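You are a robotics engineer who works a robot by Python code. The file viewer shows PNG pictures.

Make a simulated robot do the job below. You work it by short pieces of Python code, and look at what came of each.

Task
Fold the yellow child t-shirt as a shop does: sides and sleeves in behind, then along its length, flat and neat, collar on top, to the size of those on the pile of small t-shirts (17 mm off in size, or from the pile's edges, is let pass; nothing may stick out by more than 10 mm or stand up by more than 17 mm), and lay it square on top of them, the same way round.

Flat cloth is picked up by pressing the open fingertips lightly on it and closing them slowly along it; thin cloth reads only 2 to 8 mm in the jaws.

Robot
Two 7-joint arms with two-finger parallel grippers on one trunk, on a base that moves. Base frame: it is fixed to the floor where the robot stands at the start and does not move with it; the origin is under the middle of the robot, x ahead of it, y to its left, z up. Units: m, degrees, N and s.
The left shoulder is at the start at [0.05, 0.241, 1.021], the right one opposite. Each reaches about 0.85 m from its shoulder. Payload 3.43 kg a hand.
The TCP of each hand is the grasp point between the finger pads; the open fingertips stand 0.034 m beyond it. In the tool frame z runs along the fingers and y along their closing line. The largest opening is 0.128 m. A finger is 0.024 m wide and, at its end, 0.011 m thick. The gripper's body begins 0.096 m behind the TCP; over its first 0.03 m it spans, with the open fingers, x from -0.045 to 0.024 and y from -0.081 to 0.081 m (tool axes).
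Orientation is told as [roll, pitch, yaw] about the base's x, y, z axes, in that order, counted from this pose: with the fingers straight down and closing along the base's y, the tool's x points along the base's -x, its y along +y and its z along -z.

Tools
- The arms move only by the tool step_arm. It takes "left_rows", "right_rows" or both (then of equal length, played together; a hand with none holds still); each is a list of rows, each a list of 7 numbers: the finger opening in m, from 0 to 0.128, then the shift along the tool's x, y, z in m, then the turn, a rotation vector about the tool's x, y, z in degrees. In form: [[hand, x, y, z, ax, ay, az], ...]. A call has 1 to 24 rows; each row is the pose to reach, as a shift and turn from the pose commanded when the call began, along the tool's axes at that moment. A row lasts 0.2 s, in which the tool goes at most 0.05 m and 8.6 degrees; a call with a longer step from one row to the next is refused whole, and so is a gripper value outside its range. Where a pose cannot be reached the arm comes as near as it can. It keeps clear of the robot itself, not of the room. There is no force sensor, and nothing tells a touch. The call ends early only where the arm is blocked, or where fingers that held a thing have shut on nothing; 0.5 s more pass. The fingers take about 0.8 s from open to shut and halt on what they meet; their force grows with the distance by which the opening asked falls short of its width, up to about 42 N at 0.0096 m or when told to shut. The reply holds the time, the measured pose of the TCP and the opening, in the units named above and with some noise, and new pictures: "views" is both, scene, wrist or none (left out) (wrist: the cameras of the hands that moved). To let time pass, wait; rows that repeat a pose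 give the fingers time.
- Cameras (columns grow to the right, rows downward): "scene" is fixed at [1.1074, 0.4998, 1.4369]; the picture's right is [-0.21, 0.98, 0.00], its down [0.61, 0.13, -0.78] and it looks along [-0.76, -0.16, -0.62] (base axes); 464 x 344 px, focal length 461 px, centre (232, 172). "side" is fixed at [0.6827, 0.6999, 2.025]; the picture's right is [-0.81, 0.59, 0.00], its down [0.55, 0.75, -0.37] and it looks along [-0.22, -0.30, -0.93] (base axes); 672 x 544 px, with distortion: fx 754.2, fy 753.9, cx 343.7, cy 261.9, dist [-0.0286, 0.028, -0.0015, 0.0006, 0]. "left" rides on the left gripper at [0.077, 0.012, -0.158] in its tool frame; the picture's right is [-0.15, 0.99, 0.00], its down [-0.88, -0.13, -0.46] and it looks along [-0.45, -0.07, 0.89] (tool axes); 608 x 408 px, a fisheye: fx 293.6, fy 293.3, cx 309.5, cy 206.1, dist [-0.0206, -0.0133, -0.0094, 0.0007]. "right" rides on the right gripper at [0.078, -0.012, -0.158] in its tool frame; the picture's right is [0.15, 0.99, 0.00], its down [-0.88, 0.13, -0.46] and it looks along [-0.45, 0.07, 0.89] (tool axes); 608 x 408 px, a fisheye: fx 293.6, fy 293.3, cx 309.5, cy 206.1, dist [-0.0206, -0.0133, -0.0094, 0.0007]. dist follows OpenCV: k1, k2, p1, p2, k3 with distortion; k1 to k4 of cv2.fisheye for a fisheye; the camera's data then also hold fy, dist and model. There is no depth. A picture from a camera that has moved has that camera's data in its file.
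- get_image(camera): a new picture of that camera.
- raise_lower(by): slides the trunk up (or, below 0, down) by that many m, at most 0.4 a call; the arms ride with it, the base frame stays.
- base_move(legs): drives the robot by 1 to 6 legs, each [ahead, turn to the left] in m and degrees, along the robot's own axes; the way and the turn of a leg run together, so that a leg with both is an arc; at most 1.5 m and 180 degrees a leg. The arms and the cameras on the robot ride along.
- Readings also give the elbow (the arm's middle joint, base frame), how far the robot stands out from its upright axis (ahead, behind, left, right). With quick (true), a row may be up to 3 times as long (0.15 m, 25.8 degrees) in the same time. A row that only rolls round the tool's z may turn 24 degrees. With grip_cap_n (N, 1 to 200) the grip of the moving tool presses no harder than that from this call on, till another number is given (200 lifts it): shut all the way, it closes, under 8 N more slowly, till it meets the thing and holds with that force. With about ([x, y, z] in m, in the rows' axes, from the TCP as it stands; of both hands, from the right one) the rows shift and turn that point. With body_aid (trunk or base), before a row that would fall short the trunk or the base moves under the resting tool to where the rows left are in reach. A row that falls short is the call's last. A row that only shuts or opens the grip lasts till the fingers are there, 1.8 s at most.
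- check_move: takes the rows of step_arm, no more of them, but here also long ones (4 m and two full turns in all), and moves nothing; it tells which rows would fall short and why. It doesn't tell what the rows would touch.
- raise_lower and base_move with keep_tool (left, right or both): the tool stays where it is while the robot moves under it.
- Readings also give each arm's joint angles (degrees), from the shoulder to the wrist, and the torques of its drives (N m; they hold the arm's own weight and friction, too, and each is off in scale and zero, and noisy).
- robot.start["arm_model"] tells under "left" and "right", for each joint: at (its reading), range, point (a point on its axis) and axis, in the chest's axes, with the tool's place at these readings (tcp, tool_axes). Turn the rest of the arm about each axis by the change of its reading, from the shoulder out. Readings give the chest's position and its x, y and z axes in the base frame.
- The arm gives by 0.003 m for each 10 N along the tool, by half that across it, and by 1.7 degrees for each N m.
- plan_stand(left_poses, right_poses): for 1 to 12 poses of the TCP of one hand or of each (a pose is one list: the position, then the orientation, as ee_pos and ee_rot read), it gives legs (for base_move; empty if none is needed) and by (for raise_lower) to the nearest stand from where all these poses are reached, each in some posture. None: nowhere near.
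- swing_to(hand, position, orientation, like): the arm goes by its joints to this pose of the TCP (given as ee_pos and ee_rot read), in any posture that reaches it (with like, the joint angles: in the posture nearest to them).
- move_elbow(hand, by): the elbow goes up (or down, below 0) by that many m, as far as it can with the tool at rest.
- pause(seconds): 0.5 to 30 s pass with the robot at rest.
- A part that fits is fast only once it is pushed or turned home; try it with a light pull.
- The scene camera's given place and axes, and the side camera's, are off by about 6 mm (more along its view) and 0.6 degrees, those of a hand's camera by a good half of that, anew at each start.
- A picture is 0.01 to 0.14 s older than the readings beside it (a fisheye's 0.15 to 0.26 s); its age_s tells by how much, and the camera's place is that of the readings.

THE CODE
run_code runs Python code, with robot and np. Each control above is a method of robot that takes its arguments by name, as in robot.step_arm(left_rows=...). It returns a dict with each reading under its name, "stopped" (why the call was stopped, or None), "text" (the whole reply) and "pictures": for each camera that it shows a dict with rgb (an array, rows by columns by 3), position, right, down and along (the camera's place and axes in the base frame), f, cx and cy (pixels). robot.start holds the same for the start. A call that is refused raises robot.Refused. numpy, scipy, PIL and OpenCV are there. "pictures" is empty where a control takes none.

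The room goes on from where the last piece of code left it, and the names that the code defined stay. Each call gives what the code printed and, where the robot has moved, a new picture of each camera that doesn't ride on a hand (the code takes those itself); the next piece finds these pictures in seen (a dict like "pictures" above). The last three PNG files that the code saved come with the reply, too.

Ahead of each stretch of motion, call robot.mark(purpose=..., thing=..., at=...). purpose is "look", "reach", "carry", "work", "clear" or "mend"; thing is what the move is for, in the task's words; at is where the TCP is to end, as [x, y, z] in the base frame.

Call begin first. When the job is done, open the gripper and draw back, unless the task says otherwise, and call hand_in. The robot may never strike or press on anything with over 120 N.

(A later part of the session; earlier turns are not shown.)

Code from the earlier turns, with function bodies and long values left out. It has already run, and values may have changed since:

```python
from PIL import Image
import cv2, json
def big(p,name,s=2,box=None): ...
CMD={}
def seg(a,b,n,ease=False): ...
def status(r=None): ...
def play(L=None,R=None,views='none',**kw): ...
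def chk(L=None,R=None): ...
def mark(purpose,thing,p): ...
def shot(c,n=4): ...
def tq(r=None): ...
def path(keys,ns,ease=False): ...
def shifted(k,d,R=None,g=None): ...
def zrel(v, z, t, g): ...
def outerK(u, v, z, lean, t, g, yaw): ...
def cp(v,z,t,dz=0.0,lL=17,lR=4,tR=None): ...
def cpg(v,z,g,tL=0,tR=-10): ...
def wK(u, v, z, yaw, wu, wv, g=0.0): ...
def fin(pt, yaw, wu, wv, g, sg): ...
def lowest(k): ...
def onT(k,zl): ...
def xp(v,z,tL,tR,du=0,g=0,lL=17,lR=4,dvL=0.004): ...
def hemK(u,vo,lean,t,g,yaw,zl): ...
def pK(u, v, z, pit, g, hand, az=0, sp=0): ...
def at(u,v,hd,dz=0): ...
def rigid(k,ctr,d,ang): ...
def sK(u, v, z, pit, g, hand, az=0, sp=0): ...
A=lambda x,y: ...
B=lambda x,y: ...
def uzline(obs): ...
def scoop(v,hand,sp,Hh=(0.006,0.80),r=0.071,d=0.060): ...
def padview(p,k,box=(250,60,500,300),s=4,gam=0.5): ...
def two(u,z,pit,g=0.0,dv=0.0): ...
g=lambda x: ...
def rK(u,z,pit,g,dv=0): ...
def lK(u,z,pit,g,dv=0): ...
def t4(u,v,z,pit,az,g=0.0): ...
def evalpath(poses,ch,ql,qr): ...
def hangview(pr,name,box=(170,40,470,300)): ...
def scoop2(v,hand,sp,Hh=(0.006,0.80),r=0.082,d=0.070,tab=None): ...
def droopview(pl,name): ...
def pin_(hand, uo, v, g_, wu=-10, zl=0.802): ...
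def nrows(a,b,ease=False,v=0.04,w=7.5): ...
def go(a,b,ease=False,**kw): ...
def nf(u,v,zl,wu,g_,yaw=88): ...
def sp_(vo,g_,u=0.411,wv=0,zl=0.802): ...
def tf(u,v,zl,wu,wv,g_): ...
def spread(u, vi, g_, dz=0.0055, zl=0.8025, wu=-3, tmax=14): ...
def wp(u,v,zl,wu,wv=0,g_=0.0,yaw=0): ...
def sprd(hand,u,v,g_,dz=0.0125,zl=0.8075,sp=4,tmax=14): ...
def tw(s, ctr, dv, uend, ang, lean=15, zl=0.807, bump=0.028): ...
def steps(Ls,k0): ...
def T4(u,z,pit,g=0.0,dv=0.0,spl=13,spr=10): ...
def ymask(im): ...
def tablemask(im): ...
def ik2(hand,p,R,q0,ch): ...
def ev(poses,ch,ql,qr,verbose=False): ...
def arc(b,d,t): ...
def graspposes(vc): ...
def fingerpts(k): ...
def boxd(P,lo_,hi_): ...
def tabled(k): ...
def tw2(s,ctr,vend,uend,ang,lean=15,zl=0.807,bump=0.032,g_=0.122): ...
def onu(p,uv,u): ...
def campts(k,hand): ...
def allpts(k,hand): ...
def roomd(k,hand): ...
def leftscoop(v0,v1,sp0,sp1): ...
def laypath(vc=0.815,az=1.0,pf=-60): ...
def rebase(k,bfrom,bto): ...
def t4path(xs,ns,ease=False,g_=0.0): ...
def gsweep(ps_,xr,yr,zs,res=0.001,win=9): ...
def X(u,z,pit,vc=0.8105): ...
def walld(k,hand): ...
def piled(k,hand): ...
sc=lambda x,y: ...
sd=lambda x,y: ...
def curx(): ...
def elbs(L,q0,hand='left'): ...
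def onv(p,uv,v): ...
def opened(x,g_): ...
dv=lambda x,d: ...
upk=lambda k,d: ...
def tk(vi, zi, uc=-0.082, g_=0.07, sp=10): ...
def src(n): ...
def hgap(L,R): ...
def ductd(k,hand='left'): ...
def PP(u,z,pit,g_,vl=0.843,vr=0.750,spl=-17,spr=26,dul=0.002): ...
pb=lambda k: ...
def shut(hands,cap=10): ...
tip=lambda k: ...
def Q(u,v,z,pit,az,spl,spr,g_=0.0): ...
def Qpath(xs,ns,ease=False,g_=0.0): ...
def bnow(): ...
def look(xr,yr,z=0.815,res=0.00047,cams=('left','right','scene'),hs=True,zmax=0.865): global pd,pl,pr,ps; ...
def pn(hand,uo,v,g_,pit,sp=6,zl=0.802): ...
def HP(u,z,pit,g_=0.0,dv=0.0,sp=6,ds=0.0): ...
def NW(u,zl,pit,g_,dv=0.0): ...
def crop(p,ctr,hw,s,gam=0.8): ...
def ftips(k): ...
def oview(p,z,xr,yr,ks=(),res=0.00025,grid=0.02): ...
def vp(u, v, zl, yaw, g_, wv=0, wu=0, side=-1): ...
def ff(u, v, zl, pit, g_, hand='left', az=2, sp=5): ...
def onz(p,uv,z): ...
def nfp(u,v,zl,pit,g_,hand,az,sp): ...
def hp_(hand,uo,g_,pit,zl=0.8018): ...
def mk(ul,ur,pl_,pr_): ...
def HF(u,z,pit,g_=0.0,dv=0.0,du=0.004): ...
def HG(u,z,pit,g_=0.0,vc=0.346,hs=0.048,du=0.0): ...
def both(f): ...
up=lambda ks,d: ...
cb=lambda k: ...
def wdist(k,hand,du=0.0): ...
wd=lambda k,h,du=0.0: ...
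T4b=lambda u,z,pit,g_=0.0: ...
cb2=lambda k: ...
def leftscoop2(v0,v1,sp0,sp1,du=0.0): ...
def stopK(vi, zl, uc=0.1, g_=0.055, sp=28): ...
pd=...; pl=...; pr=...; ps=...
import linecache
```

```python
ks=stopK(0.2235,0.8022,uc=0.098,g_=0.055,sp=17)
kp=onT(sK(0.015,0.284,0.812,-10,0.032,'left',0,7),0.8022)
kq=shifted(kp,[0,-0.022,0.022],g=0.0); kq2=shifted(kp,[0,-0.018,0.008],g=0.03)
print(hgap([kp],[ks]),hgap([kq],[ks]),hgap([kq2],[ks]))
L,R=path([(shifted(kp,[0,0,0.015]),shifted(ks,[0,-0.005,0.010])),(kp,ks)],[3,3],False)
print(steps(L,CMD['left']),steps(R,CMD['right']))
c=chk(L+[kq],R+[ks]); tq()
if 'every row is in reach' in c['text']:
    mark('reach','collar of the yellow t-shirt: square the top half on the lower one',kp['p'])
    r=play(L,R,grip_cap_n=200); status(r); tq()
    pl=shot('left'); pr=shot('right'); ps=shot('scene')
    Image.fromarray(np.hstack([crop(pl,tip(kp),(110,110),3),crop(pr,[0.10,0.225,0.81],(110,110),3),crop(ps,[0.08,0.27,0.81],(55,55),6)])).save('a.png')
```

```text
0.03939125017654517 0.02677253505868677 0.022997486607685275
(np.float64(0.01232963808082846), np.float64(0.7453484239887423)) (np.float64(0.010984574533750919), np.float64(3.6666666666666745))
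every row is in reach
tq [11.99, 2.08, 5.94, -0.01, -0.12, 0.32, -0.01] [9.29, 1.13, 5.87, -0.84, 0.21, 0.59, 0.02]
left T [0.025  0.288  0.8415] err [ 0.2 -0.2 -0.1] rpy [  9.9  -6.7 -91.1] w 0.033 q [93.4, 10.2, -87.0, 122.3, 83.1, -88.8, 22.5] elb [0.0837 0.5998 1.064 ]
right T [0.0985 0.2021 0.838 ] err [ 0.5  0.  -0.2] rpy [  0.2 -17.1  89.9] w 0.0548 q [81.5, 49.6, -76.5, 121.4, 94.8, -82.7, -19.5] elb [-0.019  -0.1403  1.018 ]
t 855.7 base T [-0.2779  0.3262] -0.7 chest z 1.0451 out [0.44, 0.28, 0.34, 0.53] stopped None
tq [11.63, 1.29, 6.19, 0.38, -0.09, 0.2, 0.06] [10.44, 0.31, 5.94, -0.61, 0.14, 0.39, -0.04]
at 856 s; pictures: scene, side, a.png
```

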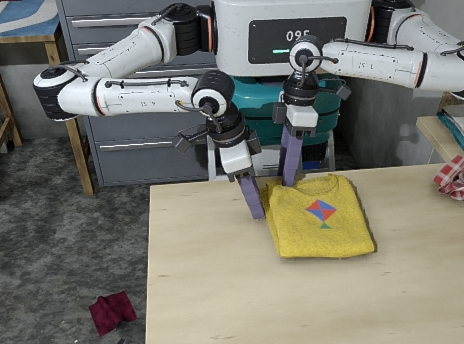

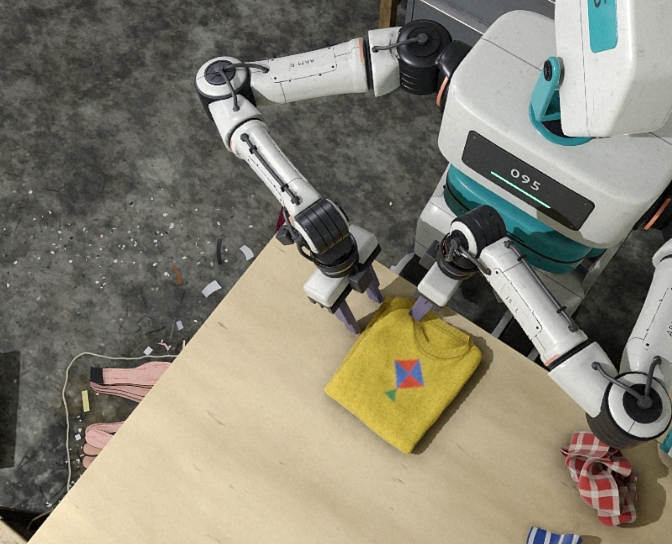

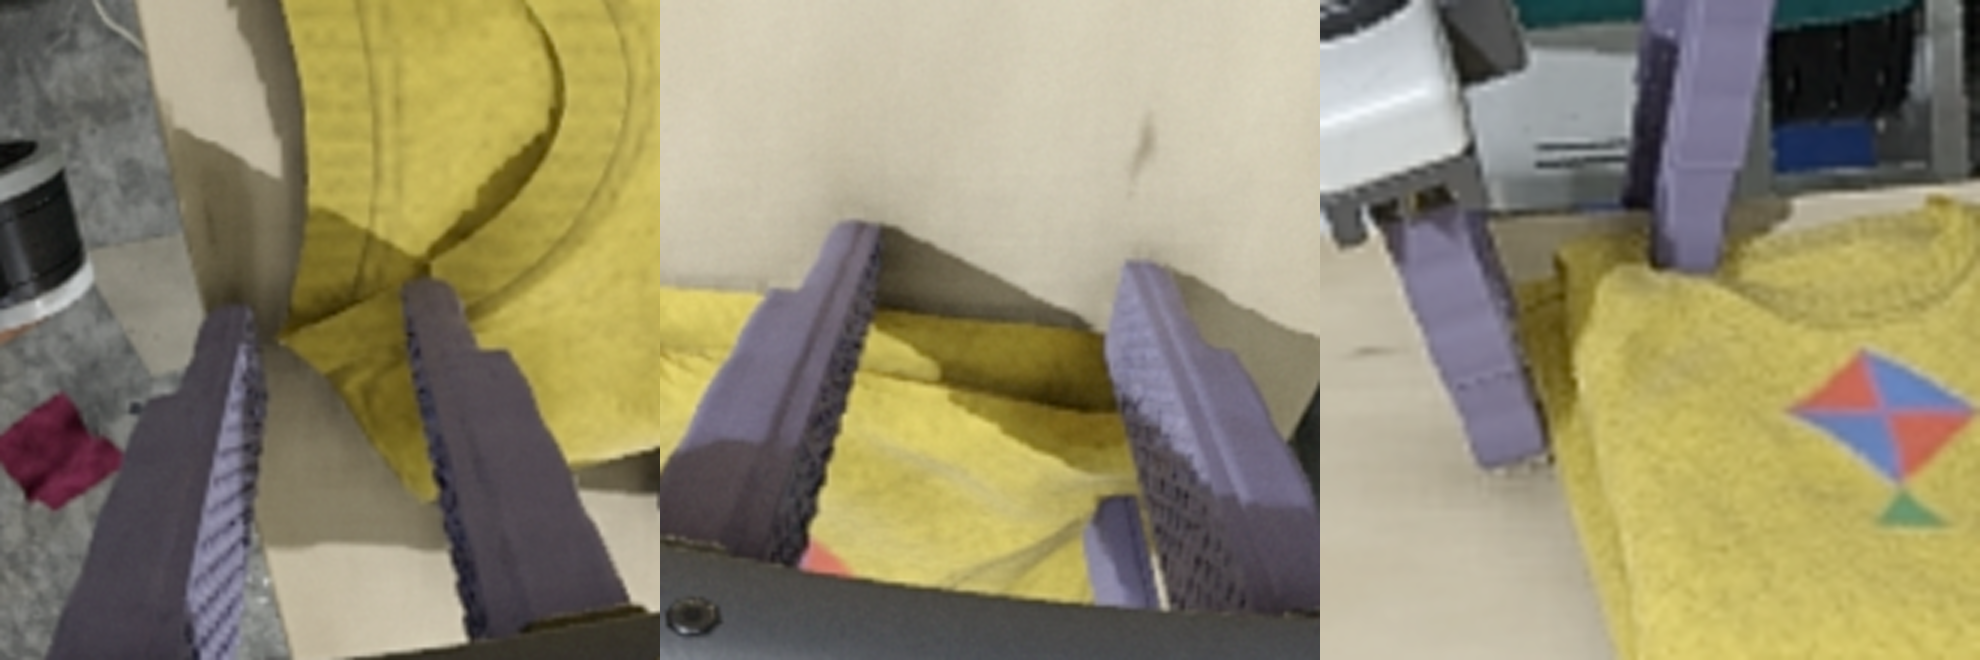

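```python
print(np.round(tip(CMD['left']),4), CMD['left']['g'], np.round(tip(CMD['right']),4))
kc=shifted(kp,[0.005,0,0.0015],g=0.012)
r=play(seg(CMD['left'],kc,4),grip_cap_n=200)
r=shut(['left'],10); status(r)
pl=shot('left'); pr=shot('right'); ps=shot('scene')
Image.fromarray(np.hstack([crop(pl,tip(kp),(100,100),3),crop(pr,[0.07,0.25,0.81],(100,100),3),crop(ps,[0.08,0.27,0.81],(50,50),6)])).save('a.png')
```

```text
[0.0308 0.284  0.8083] 0.032 [0.098  0.212  0.8057]
left T [0.03   0.2884 0.8428] err [ 0.2  0.2 -0.3] rpy [ 10.2  -6.7 -91.1] w 0.0017 q [93.5, 10.5, -87.0, 121.9, 82.9, -88.8, 21.7] elb [0.0834 0.602  1.065 ]
right T [0.0985 0.2019 0.8381] err [ 0.5 -0.2 -0.1] rpy [  0.2 -17.2  89.9] w 0.0548 q [81.5, 49.7, -76.5, 121.4, 94.8, -82.7, -19.5] elb [-0.019  -0.1403  1.018 ]
t 858.0 base T [-0.2779  0.3262] -0.7 chest z 1.0451 out [0.44, 0.28, 0.34, 0.53] stopped None
at 858 s; pictures: scene, side, a.png
```

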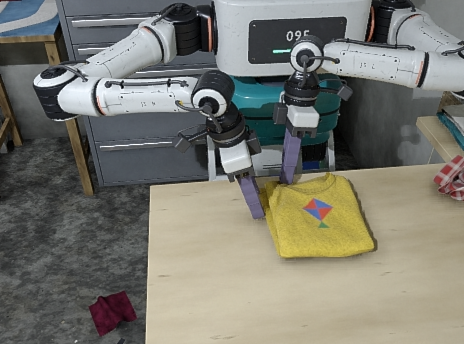

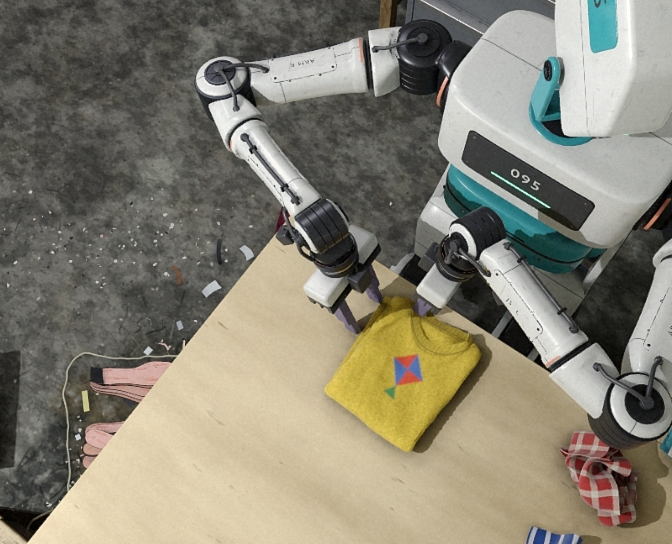

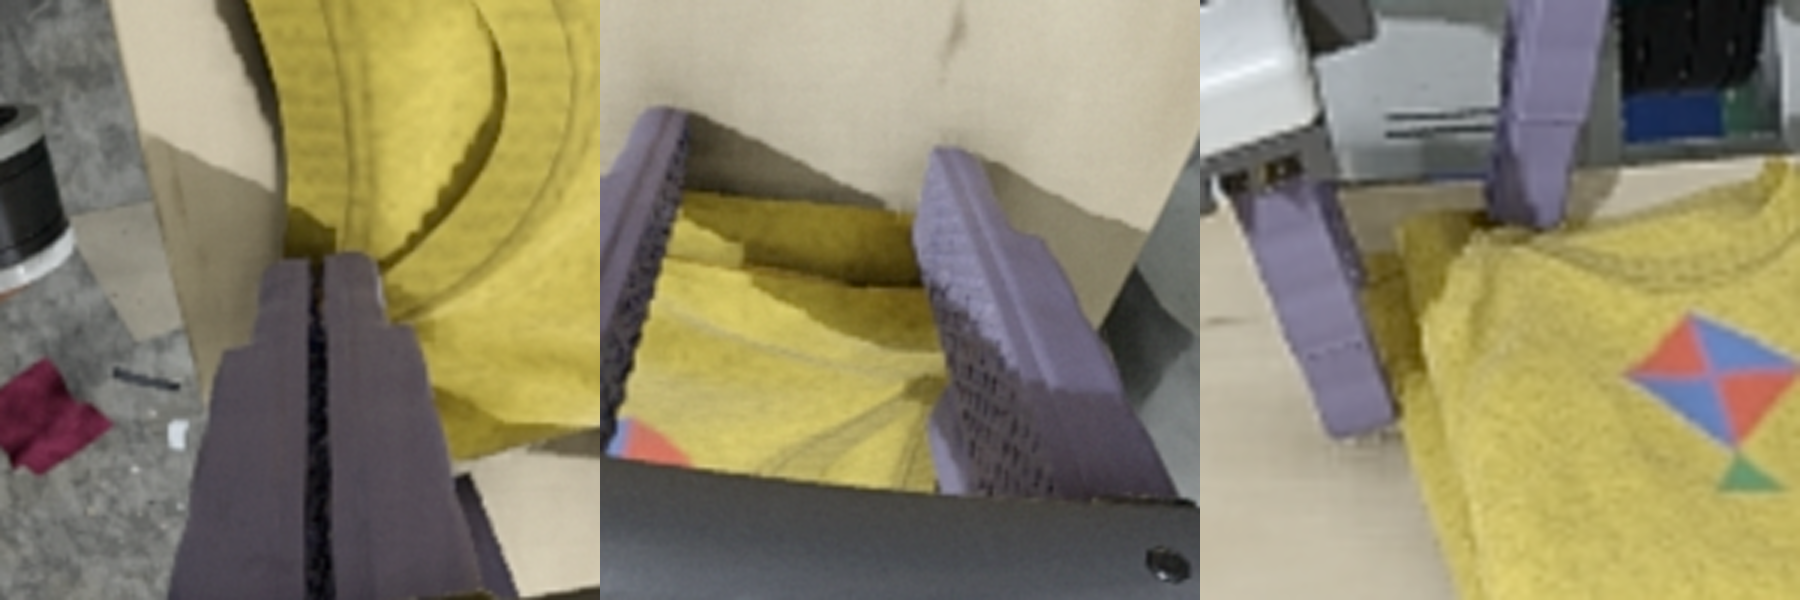

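```python
k0=dict(CMD['left'])
ka=shifted(k0,[0.001,-0.003,0.020]); kb=shifted(k0,[0.001,-0.016,0.028])
L=seg(k0,ka,3)+seg(ka,kb,4)
mark('work','collar of the yellow t-shirt: square the top half on the lower one',kb['p'])
r=play(L,grip_cap_n=10); status(r)
look((-0.02,0.28),(0.18,0.44),z=0.822,res=0.00042,cams=('side','left','scene'),hs=False)
Image.fromarray(np.hstack([crop(pl,tip(kb),(100,100),3),crop(pr,[0.10,0.24,0.81],(100,100),3),crop(ps,[0.12,0.31,0.81],(75,75),4)])).save('b.png')
```

```text
left T [0.0315 0.272  0.8709] err [ 0.6 -0.2 -0.2] rpy [ 10.2  -6.7 -91.1] w 0.002 q [96.1, 7.4, -83.6, 118.1, 86.8, -90.9, 21.0] elb [0.084 0.585 1.08 ]
right T [0.0985 0.2019 0.8381] err [ 0.5 -0.2 -0.1] rpy [  0.2 -17.2  89.9] w 0.0548 q [81.5, 49.6, -76.5, 121.4, 94.8, -82.7, -19.5] elb [-0.019  -0.1403  1.018 ]
t 860.0 base T [-0.2779  0.3262] -0.7 chest z 1.0451 out [0.44, 0.28, 0.32, 0.53] stopped None
at 861 s; pictures: scene, side, a.png, b.png
```

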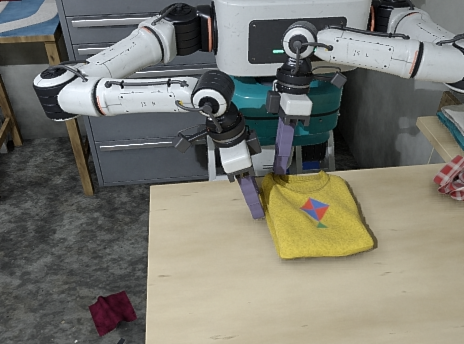

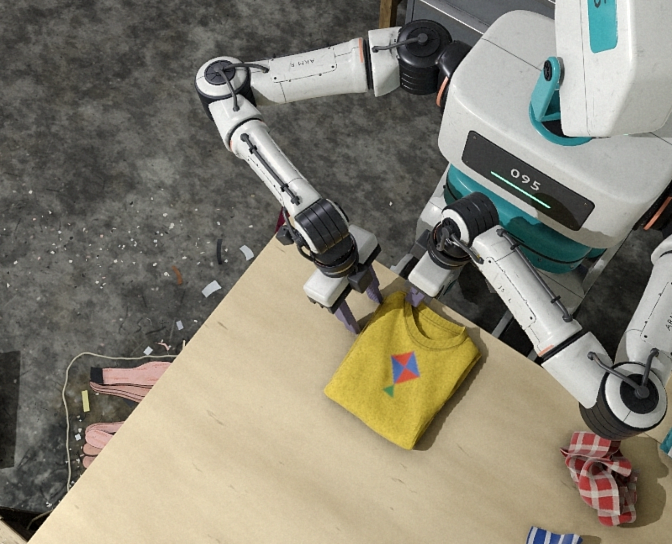

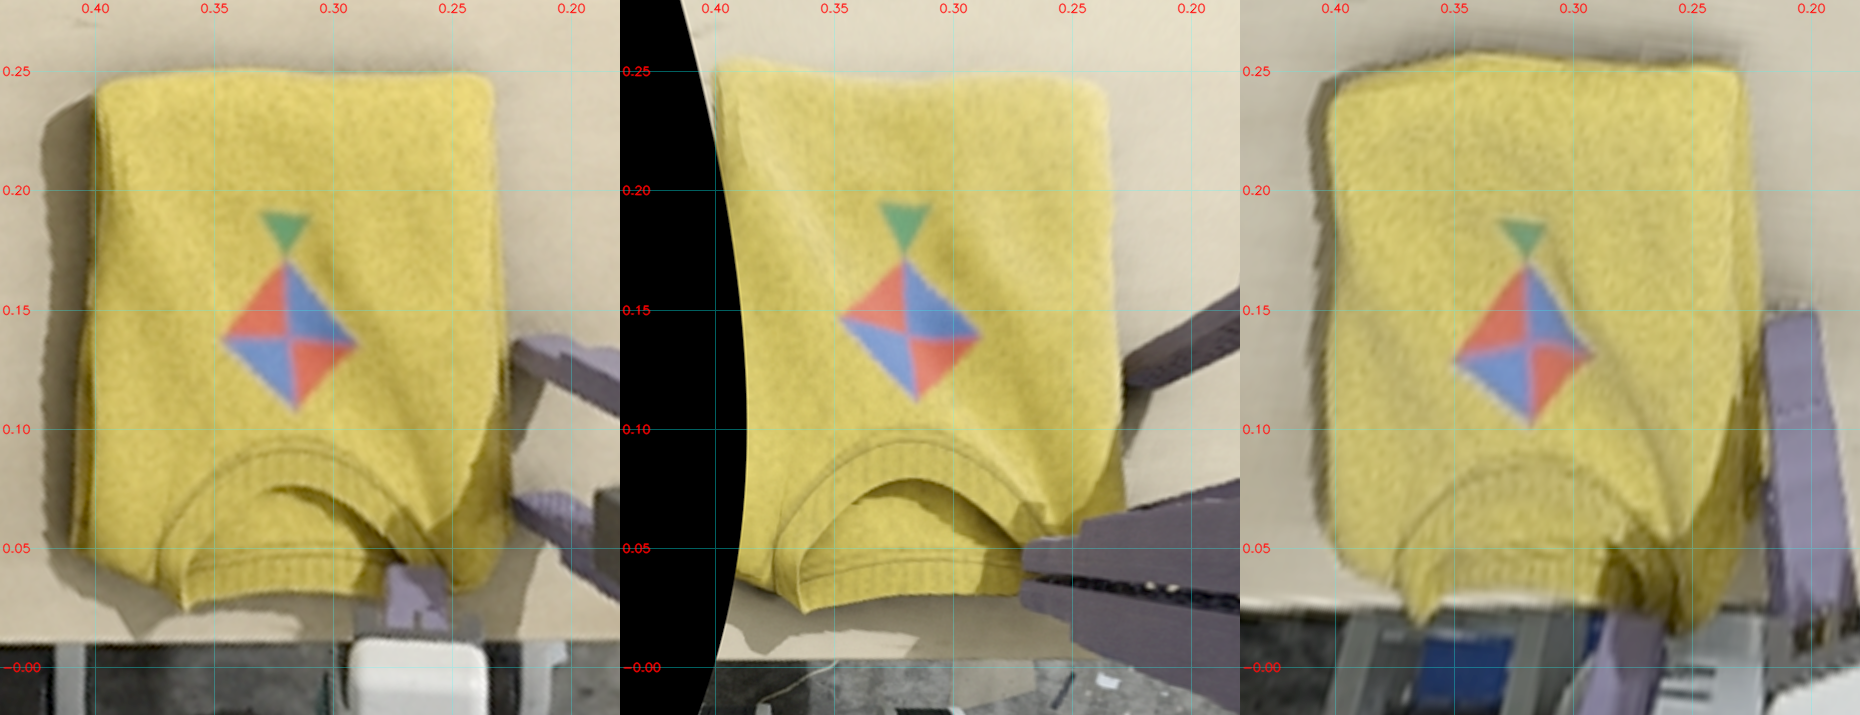

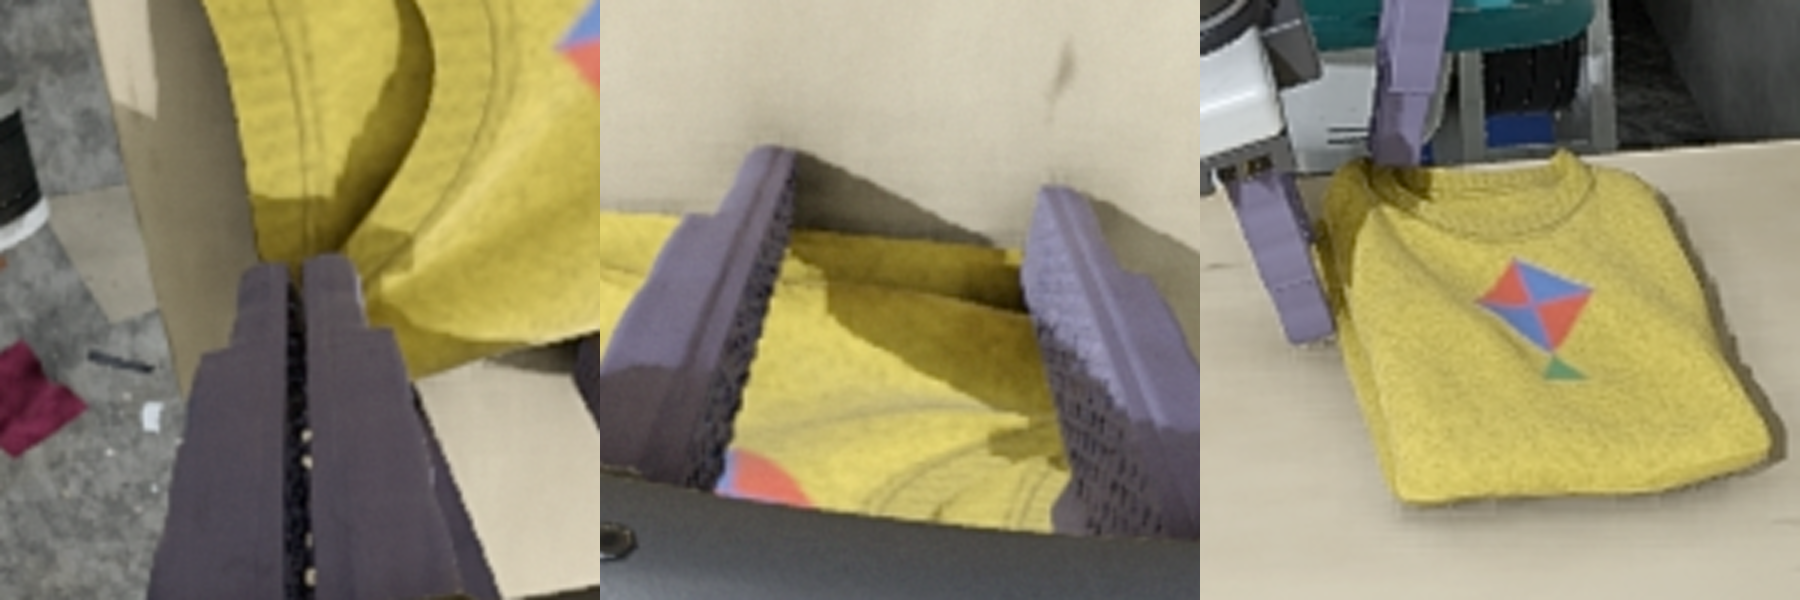

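```python
kd=shifted(k0,[0.005,-0.0135,0.009])
ko=shifted(kd,[-0.006,0,0.001],g=0.026)
ku=shifted(ko,[-0.002,0.0,0.03])
L=seg(CMD['left'],kd,4)
r=play(L,grip_cap_n=10)
# hover for the next step: left over the middle of the shirt, right off to the side
hl=pK(0.085,0.335,0.90,-3,0.10,'left',0,6); hr=pK(0.10,0.175,0.885,0,0.06,'right',0,17)
L,R=path([(ko,CMD['right']),(ku,shifted(CMD['right'],[0,-0.012,0.02])),(hl,hr)],[3,3,5])
print(steps(L,CMD['left']),steps(R,CMD['right']),hgap(L,R))
c=chk(L,R)
if 'every row is in reach' in c['text']:
    mark('clear','collar of the yellow t-shirt: let go',hl['p'])
    r=play(L,R,grip_cap_n=200); status(r)
    look((-0.02,0.28),(0.18,0.44),z=0.822,res=0.00054,cams=('side','left','right','scene'))
```

```text
(np.float64(0.019828235767217914), np.float64(1.414195967038241)) (np.float64(0.012877428936582497), np.float64(1.616882884116149e-15)) 0.026086763531520545
every row is in reach
left T [0.0838 0.3385 0.9334] err [ 0.5 -0.  -0.4] rpy [  3.   -5.9 -90.4] w 0.1003 q [99.0, 20.4, -75.7, 110.4, 100.9, -97.4, 2.5] elb [0.0694 0.6543 1.095 ]
right T [0.1001 0.1653 0.9177] err [0.1 0.3 0.2] rpy [  0.1 -17.   89.9] w 0.0607 q [90.3, 53.9, -70.4, 118.7, 106.9, -91.7, -23.0] elb [-0.0349 -0.1561  1.051 ]
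t 864.6 base T [-0.2779  0.3262] -0.7 chest z 1.0437 out [0.44, 0.28, 0.39, 0.55] stopped None
at 865 s; pictures: scene, side, a.png, b.png
```

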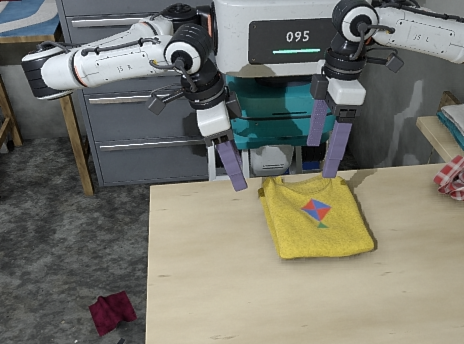

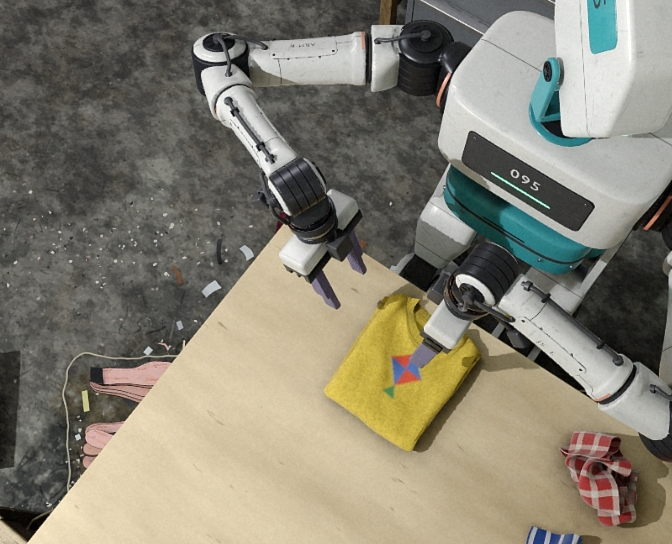

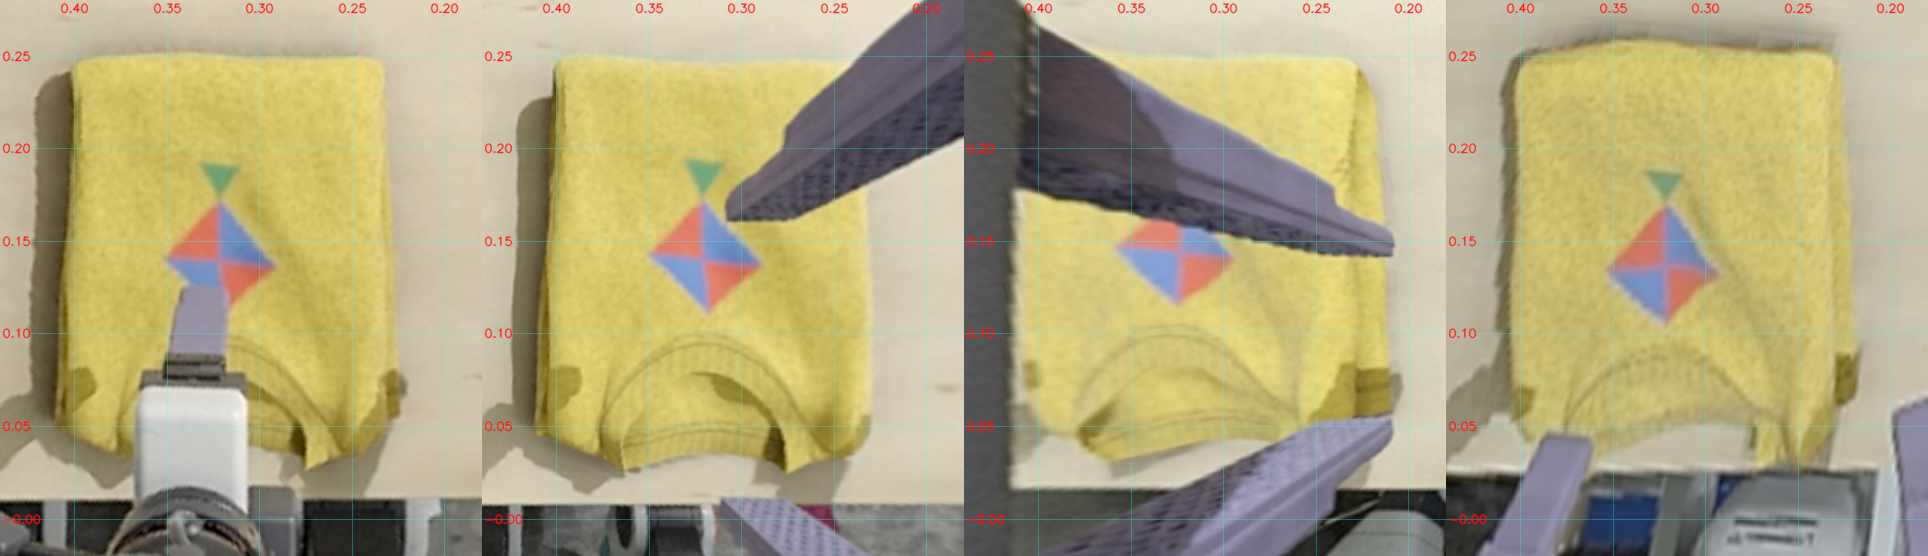

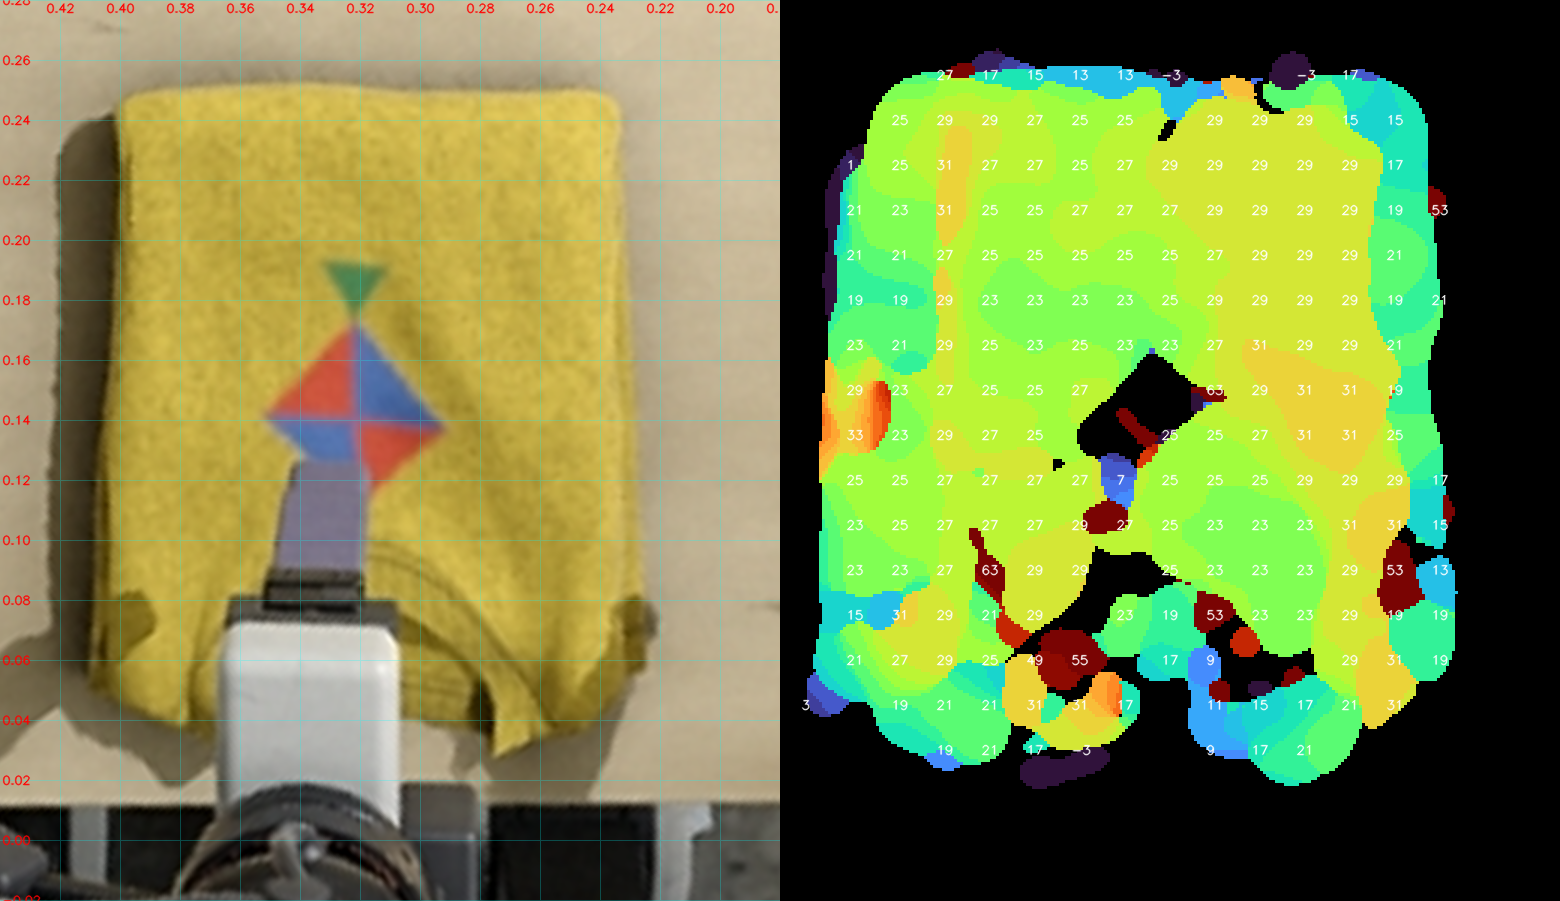

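```python
Image.fromarray(np.hstack([crop(pl,[0.09,0.31,0.82],(120,120),4),crop(pr,[0.10,0.26,0.82],(120,120),4)])).save('a.png')
Image.fromarray(np.hstack([crop(ps,[0.13,0.315,0.82],(68,55),7),crop(pd,[0.13,0.315,0.82],(96,96),4)[:768]]) if False else crop(ps,[0.13,0.315,0.82],(68,55),9)).save('b.png')
xr=(0.0,0.27); yr=(0.20,0.43)
Image.fromarray(np.hstack([oview(pr,0.808,xr,yr,res=0.00036),oview(pl,0.810,xr,yr,res=0.00036),oview(ps,0.808,xr,yr,res=0.00036)])).save('c.png')
```

```text
at 865 s; pictures: a.png, b.png, c.png
```

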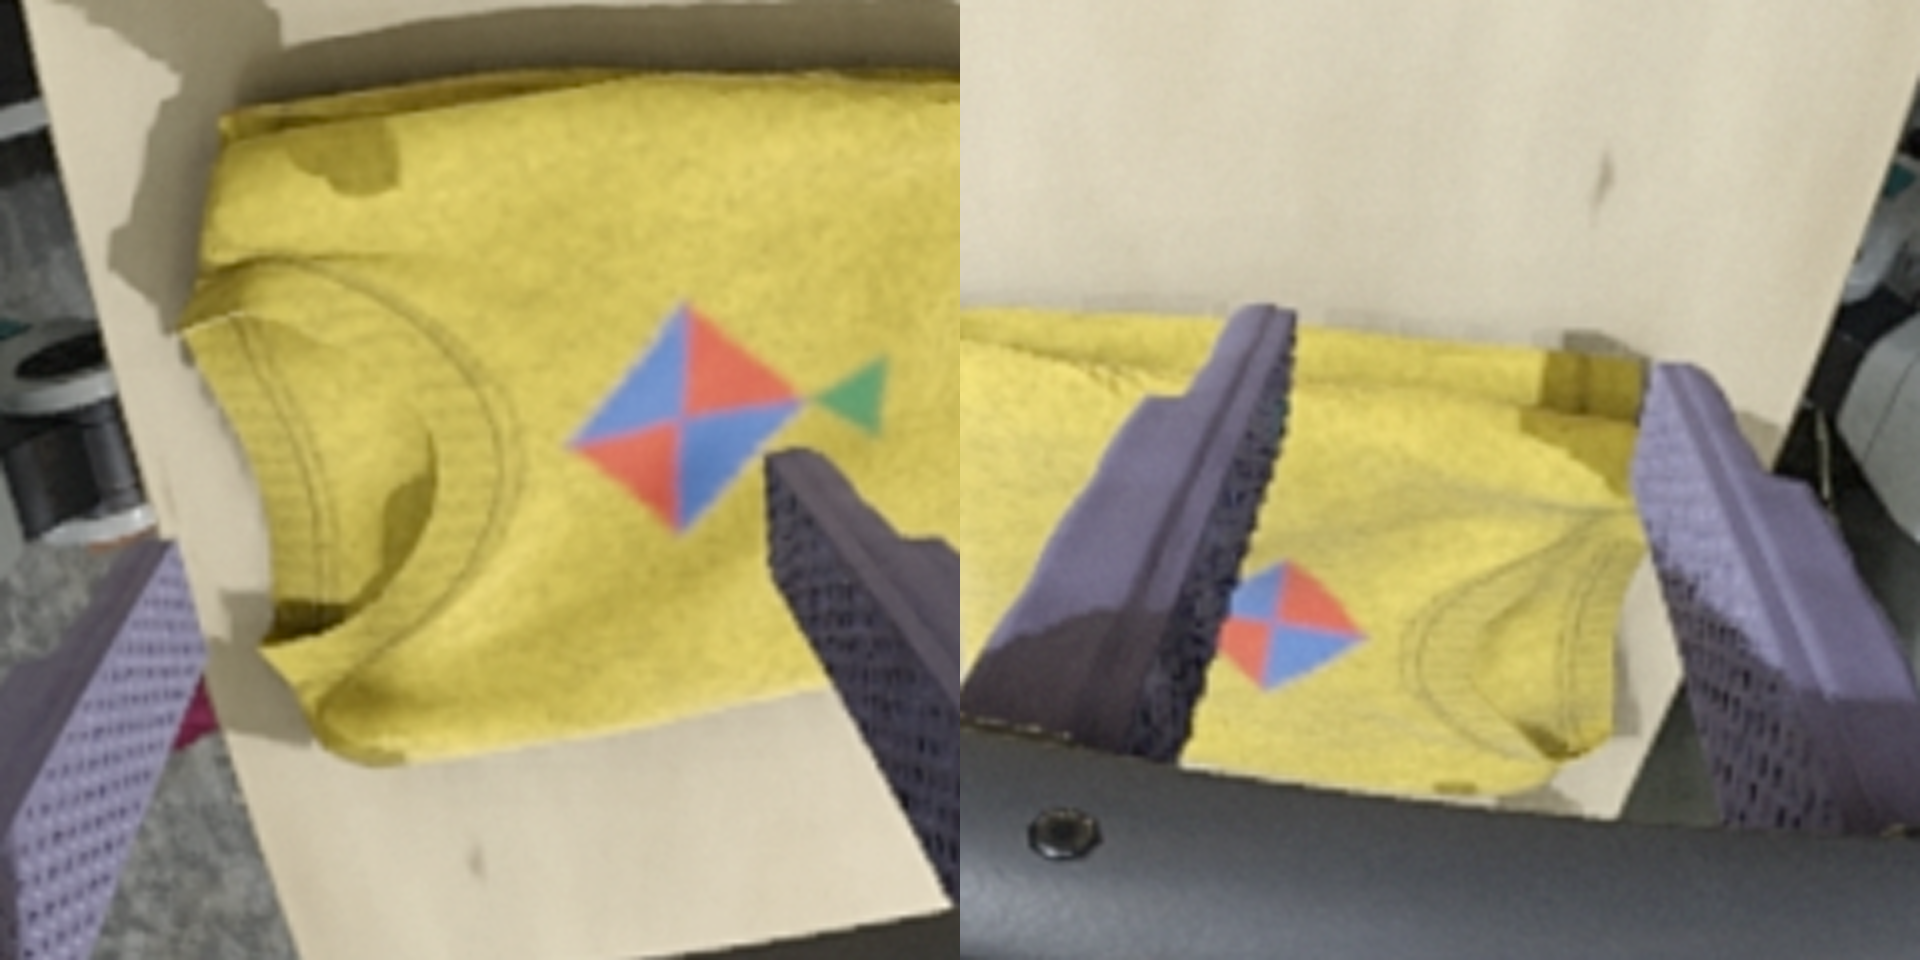

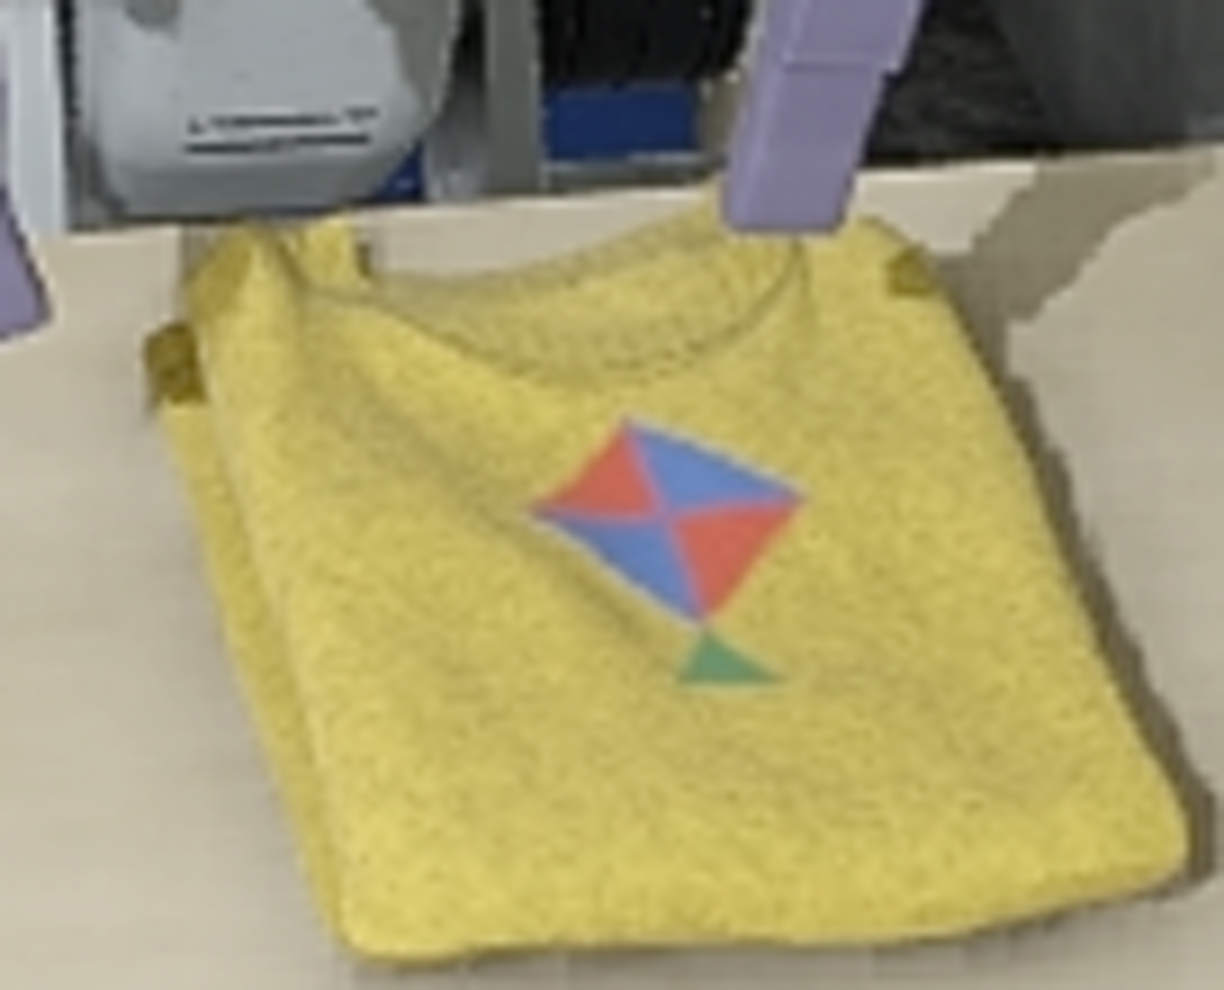

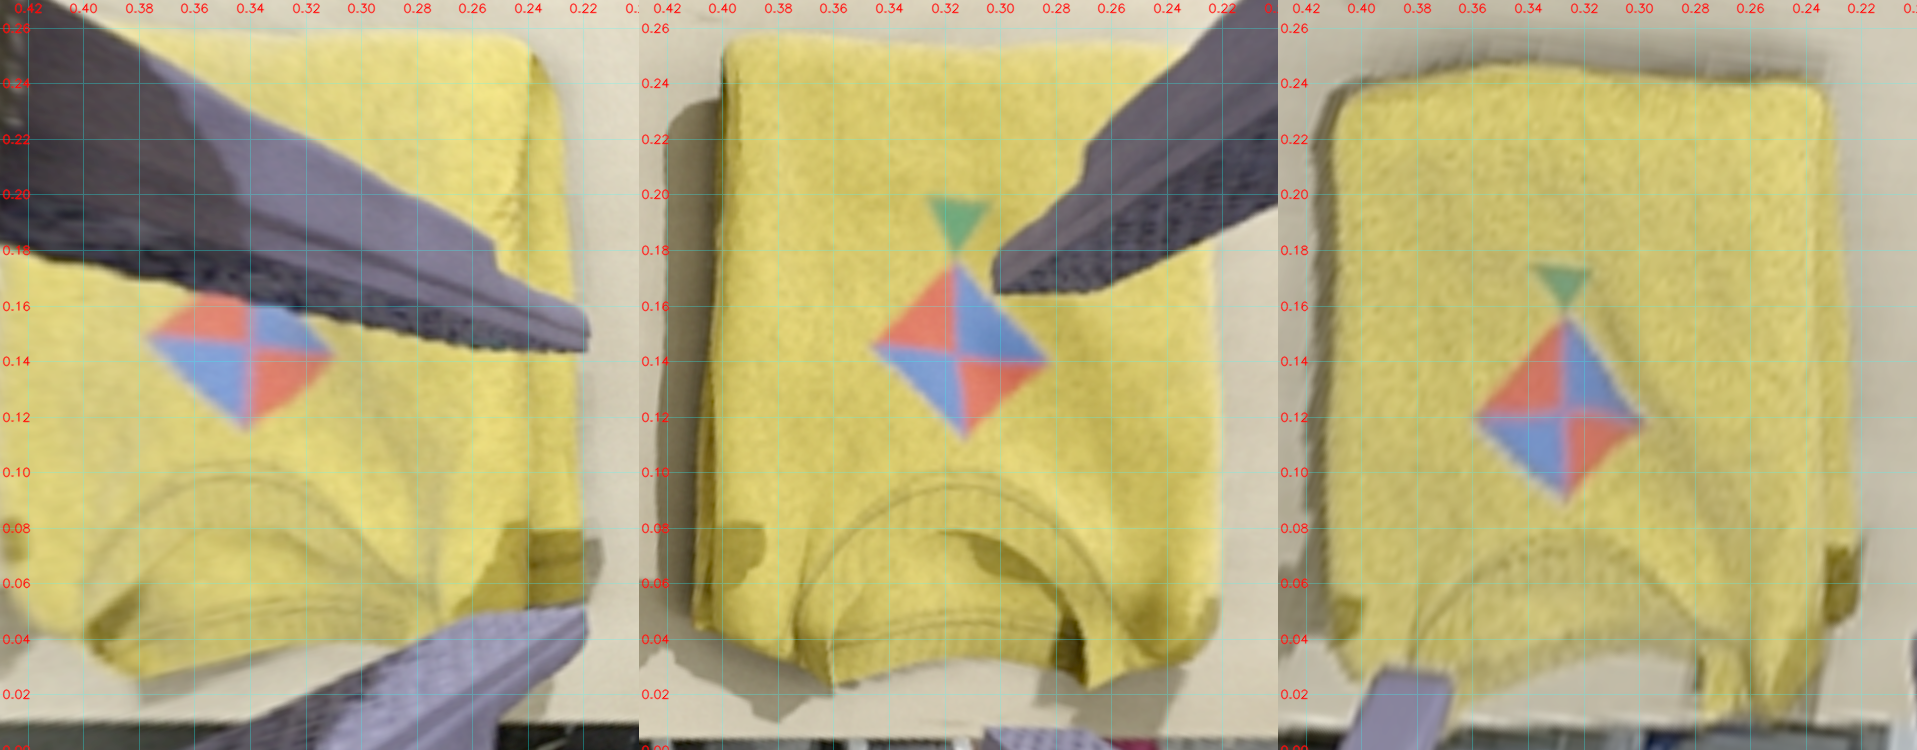

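```python
ctr=(0.105,0.316); VC=0.463
kp=tw2(0,ctr,VC,0.053,180)
kw=shifted(kp,[0,0.06,0.085])
L=go(CMD['left'],kw,True,w=8.0)+seg(kw,shifted(kp,[0,0.003,0.04]),2)+seg(shifted(kp,[0,0.003,0.04]),kp,4,True)
d0=onT(pK(0.056,0.250,0.81,-3,0.014,'right',0,9),0.836)
dr=onT(pK(0.056,0.243,0.81,-3,0.014,'right',0,9),0.8105)
kr=pK(0.05,0.14,0.93,-12,0.128,'right',0,20)
R=seg(CMD['right'],shifted(d0,[0,-0.006,0.018]),4)+[d0]+seg(d0,dr,3,True)+[dr]+seg(dr,shifted(dr,[0,-0.004,0.04]),2)+seg(shifted(dr,[0,-0.004,0.04]),kr,5,True)
R+=[kr]*(len(L)-len(R))
N=32
ss=[0.7*(i/N)+0.3*(0.5-0.5*np.cos(np.pi*i/N)) for i in range(1,N+1)]
L2=[tw2(s,ctr,VC,0.053,180,lean=9) for s in ss]
print(len(L),len(R),steps(L,CMD['left']),steps(L2,kp),steps(R,CMD['right']))
print('hand gap',[round(float(hgap([a],[b])),3) for a,b in zip(L,R)],hgap(L2,[kr]*len(L2)))
cs=np.array([[0.25,0.401],[0.25,0.229],[0.045,0.22],[0.045,0.41]])-np.array(ctr); mx=[]
for s,k in zip(ss,L2):
    a=np.radians(180*min(s/0.88,1)); Rz=np.array([[np.cos(a),-np.sin(a)],[np.sin(a),np.cos(a)]]); P=cs@Rz.T+tip(k)[:2]; j=np.argmax(P[:,1]); mx.append((round(float(P[j,0]),3),round(float(P[j,1]),3)))
print(mx)
c=chk(L,R); c2=chk(L+L2,R+[kr]*len(L2))
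b0=bnow(); print(b0)
for legs in ([[-0.275,12]],[[-0.277,16]],[[-0.10,14],[-0.176,-2]],[[-0.14,13],[-0.136,0]]):
    b=b0
    for d,t in legs: b=arc(b,d,t)
    e,m,gp,vm=ev(graspposes(VC)[:-1],at(b[0],b[1],b[2],0.0),np.array([91,6,-85,66,75,-87,63.]),np.array([102,60,-72,120,110,-92,-33.]))
    print(legs,np.round(b,3),round(e,4),round(float(m),1),round(float(gp),3),round(float(vm),3))
```

```text
20 20 (np.float64(0.03631115531073061), np.float64(8.224593000021489)) (np.float64(0.012701866128739555), np.float64(7.481775896475154)) (np.float64(0.032932968139437545), np.float64(3.6150147962300982))
hand gap [0.101, 0.076, 0.051, 0.029, 0.03, 0.034, 0.031, 0.029, 0.028, 0.03, 0.026, 0.048, 0.075, 0.111, 0.103, 0.09, 0.089, 0.086, 0.085, 0.085] 0.0730808266455328
[(0.243, 0.412), (0.237, 0.424), (0.23, 0.435), (0.223, 0.446), (0.214, 0.456), (0.205, 0.465), (0.193, 0.473), (0.179, 0.481), (0.161, 0.488), (0.141, 0.494), (0.12, 0.498), (0.099, 0.501), (0.079, 0.502), (0.059, 0.501), (0.212, 0.513), (0.191, 0.53), (0.17, 0.545), (0.148, 0.558), (0.126, 0.567), (0.102, 0.573), (0.076, 0.577), (0.048, 0.577), (0.021, 0.575), (-0.005, 0.571), (-0.029, 0.564), (-0.051, 0.555), (0.135, 0.549), (0.126, 0.553), (0.12, 0.556), (0.116, 0.558), (0.114, 0.559), (0.113, 0.559)]
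every row is in reach
every row is in reach
(np.float64(-0.27788114352519916), np.float64(0.3262129980137635), np.float64(-0.6999999999999993))
[[-0.275, 12]] [-0.551  0.301 11.3  ] 0.0 8.2 0.145 0.814
[[-0.277, 16]] [-0.552  0.291 15.3  ] 0.0 5.5 0.145 0.805
[[-0.1, 14], [-0.176, -2]] [-0.549  0.278 11.3  ] 0.0 9.8 0.145 0.803
[[-0.14, 13], [-0.136, 0]] [-0.55   0.283 12.3  ] 0.0 8.6 0.145 0.805
at 865 s; pictures: scene, side
```

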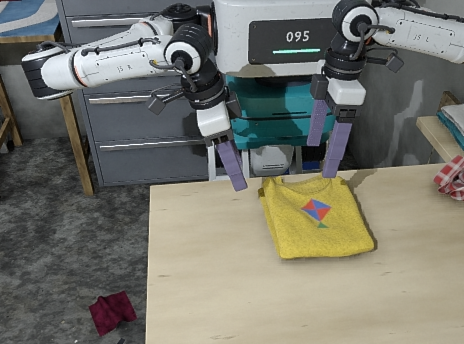

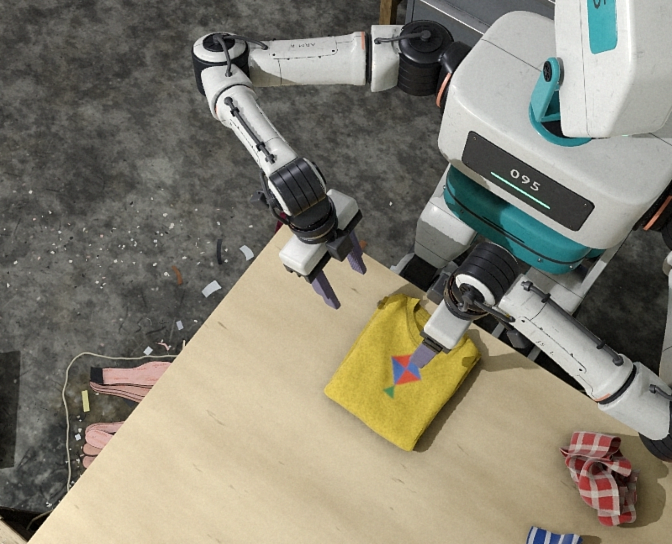

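```python
def tw3(s,ctr,vend,uend,ang,lean=9,zl=0.807,bump=0.032,g_=0.122):
    sm=lambda x:(lambda y:y*y*(3-2*y))(np.clip(x,0,1))
    k=tw2(s,ctr,ctr[1],uend,ang,lean,zl,bump,g_)
    return shifted(k,[0,(vend-ctr[1])*sm((s-0.27)/0.73),0])
L2=[tw3(s,ctr,VC,0.053,180) for s in ss]
mx=[]
for s,k in zip(ss,L2):
    a=np.radians(180*min(s/0.88,1)); Rz=np.array([[np.cos(a),-np.sin(a)],[np.sin(a),np.cos(a)]]); P=cs@Rz.T+tip(k)[:2]; mx.append(round(float(P[:,1].max()),3))
print(max(mx),steps(L2,kp))
c2=chk(L+L2,R+[kr]*len(L2))
if 'every row is in reach' in c2['text']:
    mark('work','folded yellow t-shirt: press the shoulder flat and pin it for the turn',kp['p'])
    r=play(L,R,grip_cap_n=200); status(r); tq()
    look((-0.02,0.28),(0.18,0.44),z=0.822,res=0.00054,cams=('side','left','right','scene'),hs=False)
    Image.fromarray(crop(ps,[0.13,0.315,0.82],(68,55),8)).save('b.png')
```

```text
0.566 (np.float64(0.01380467944408603), np.float64(7.481775896475154))
every row is in reach
left T [0.1056 0.3162 0.8438] err [0.6 0.2 2.8] rpy [   0.1    0.2 -179.9] w 0.1211 q [93.5, 13.2, -87.2, 101.6, 93.9, -92.7, -90.6] elb [0.0816 0.6153 1.064 ]
right T [0.0432 0.1286 0.9616] err [-0.1  0.3  0.3] rpy [-12.9 -19.4  94.6] w 0.128 q [93.7, 71.2, -60.6, 135.7, 112.1, -88.5, -24.0] elb [-0.1183 -0.2028  1.061 ]
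t 868.9 base T [-0.2779  0.3262] -0.7 chest z 1.0438 out [0.48, 0.28, 0.34, 0.59] stopped None
tq [10.22, 1.0, 4.13, 0.84, -0.12, 0.58, 0.01] [6.57, -0.39, 4.09, -2.56, -0.13, 0.62, 0.04]
at 870 s; pictures: scene, side, a.png, b.png
```

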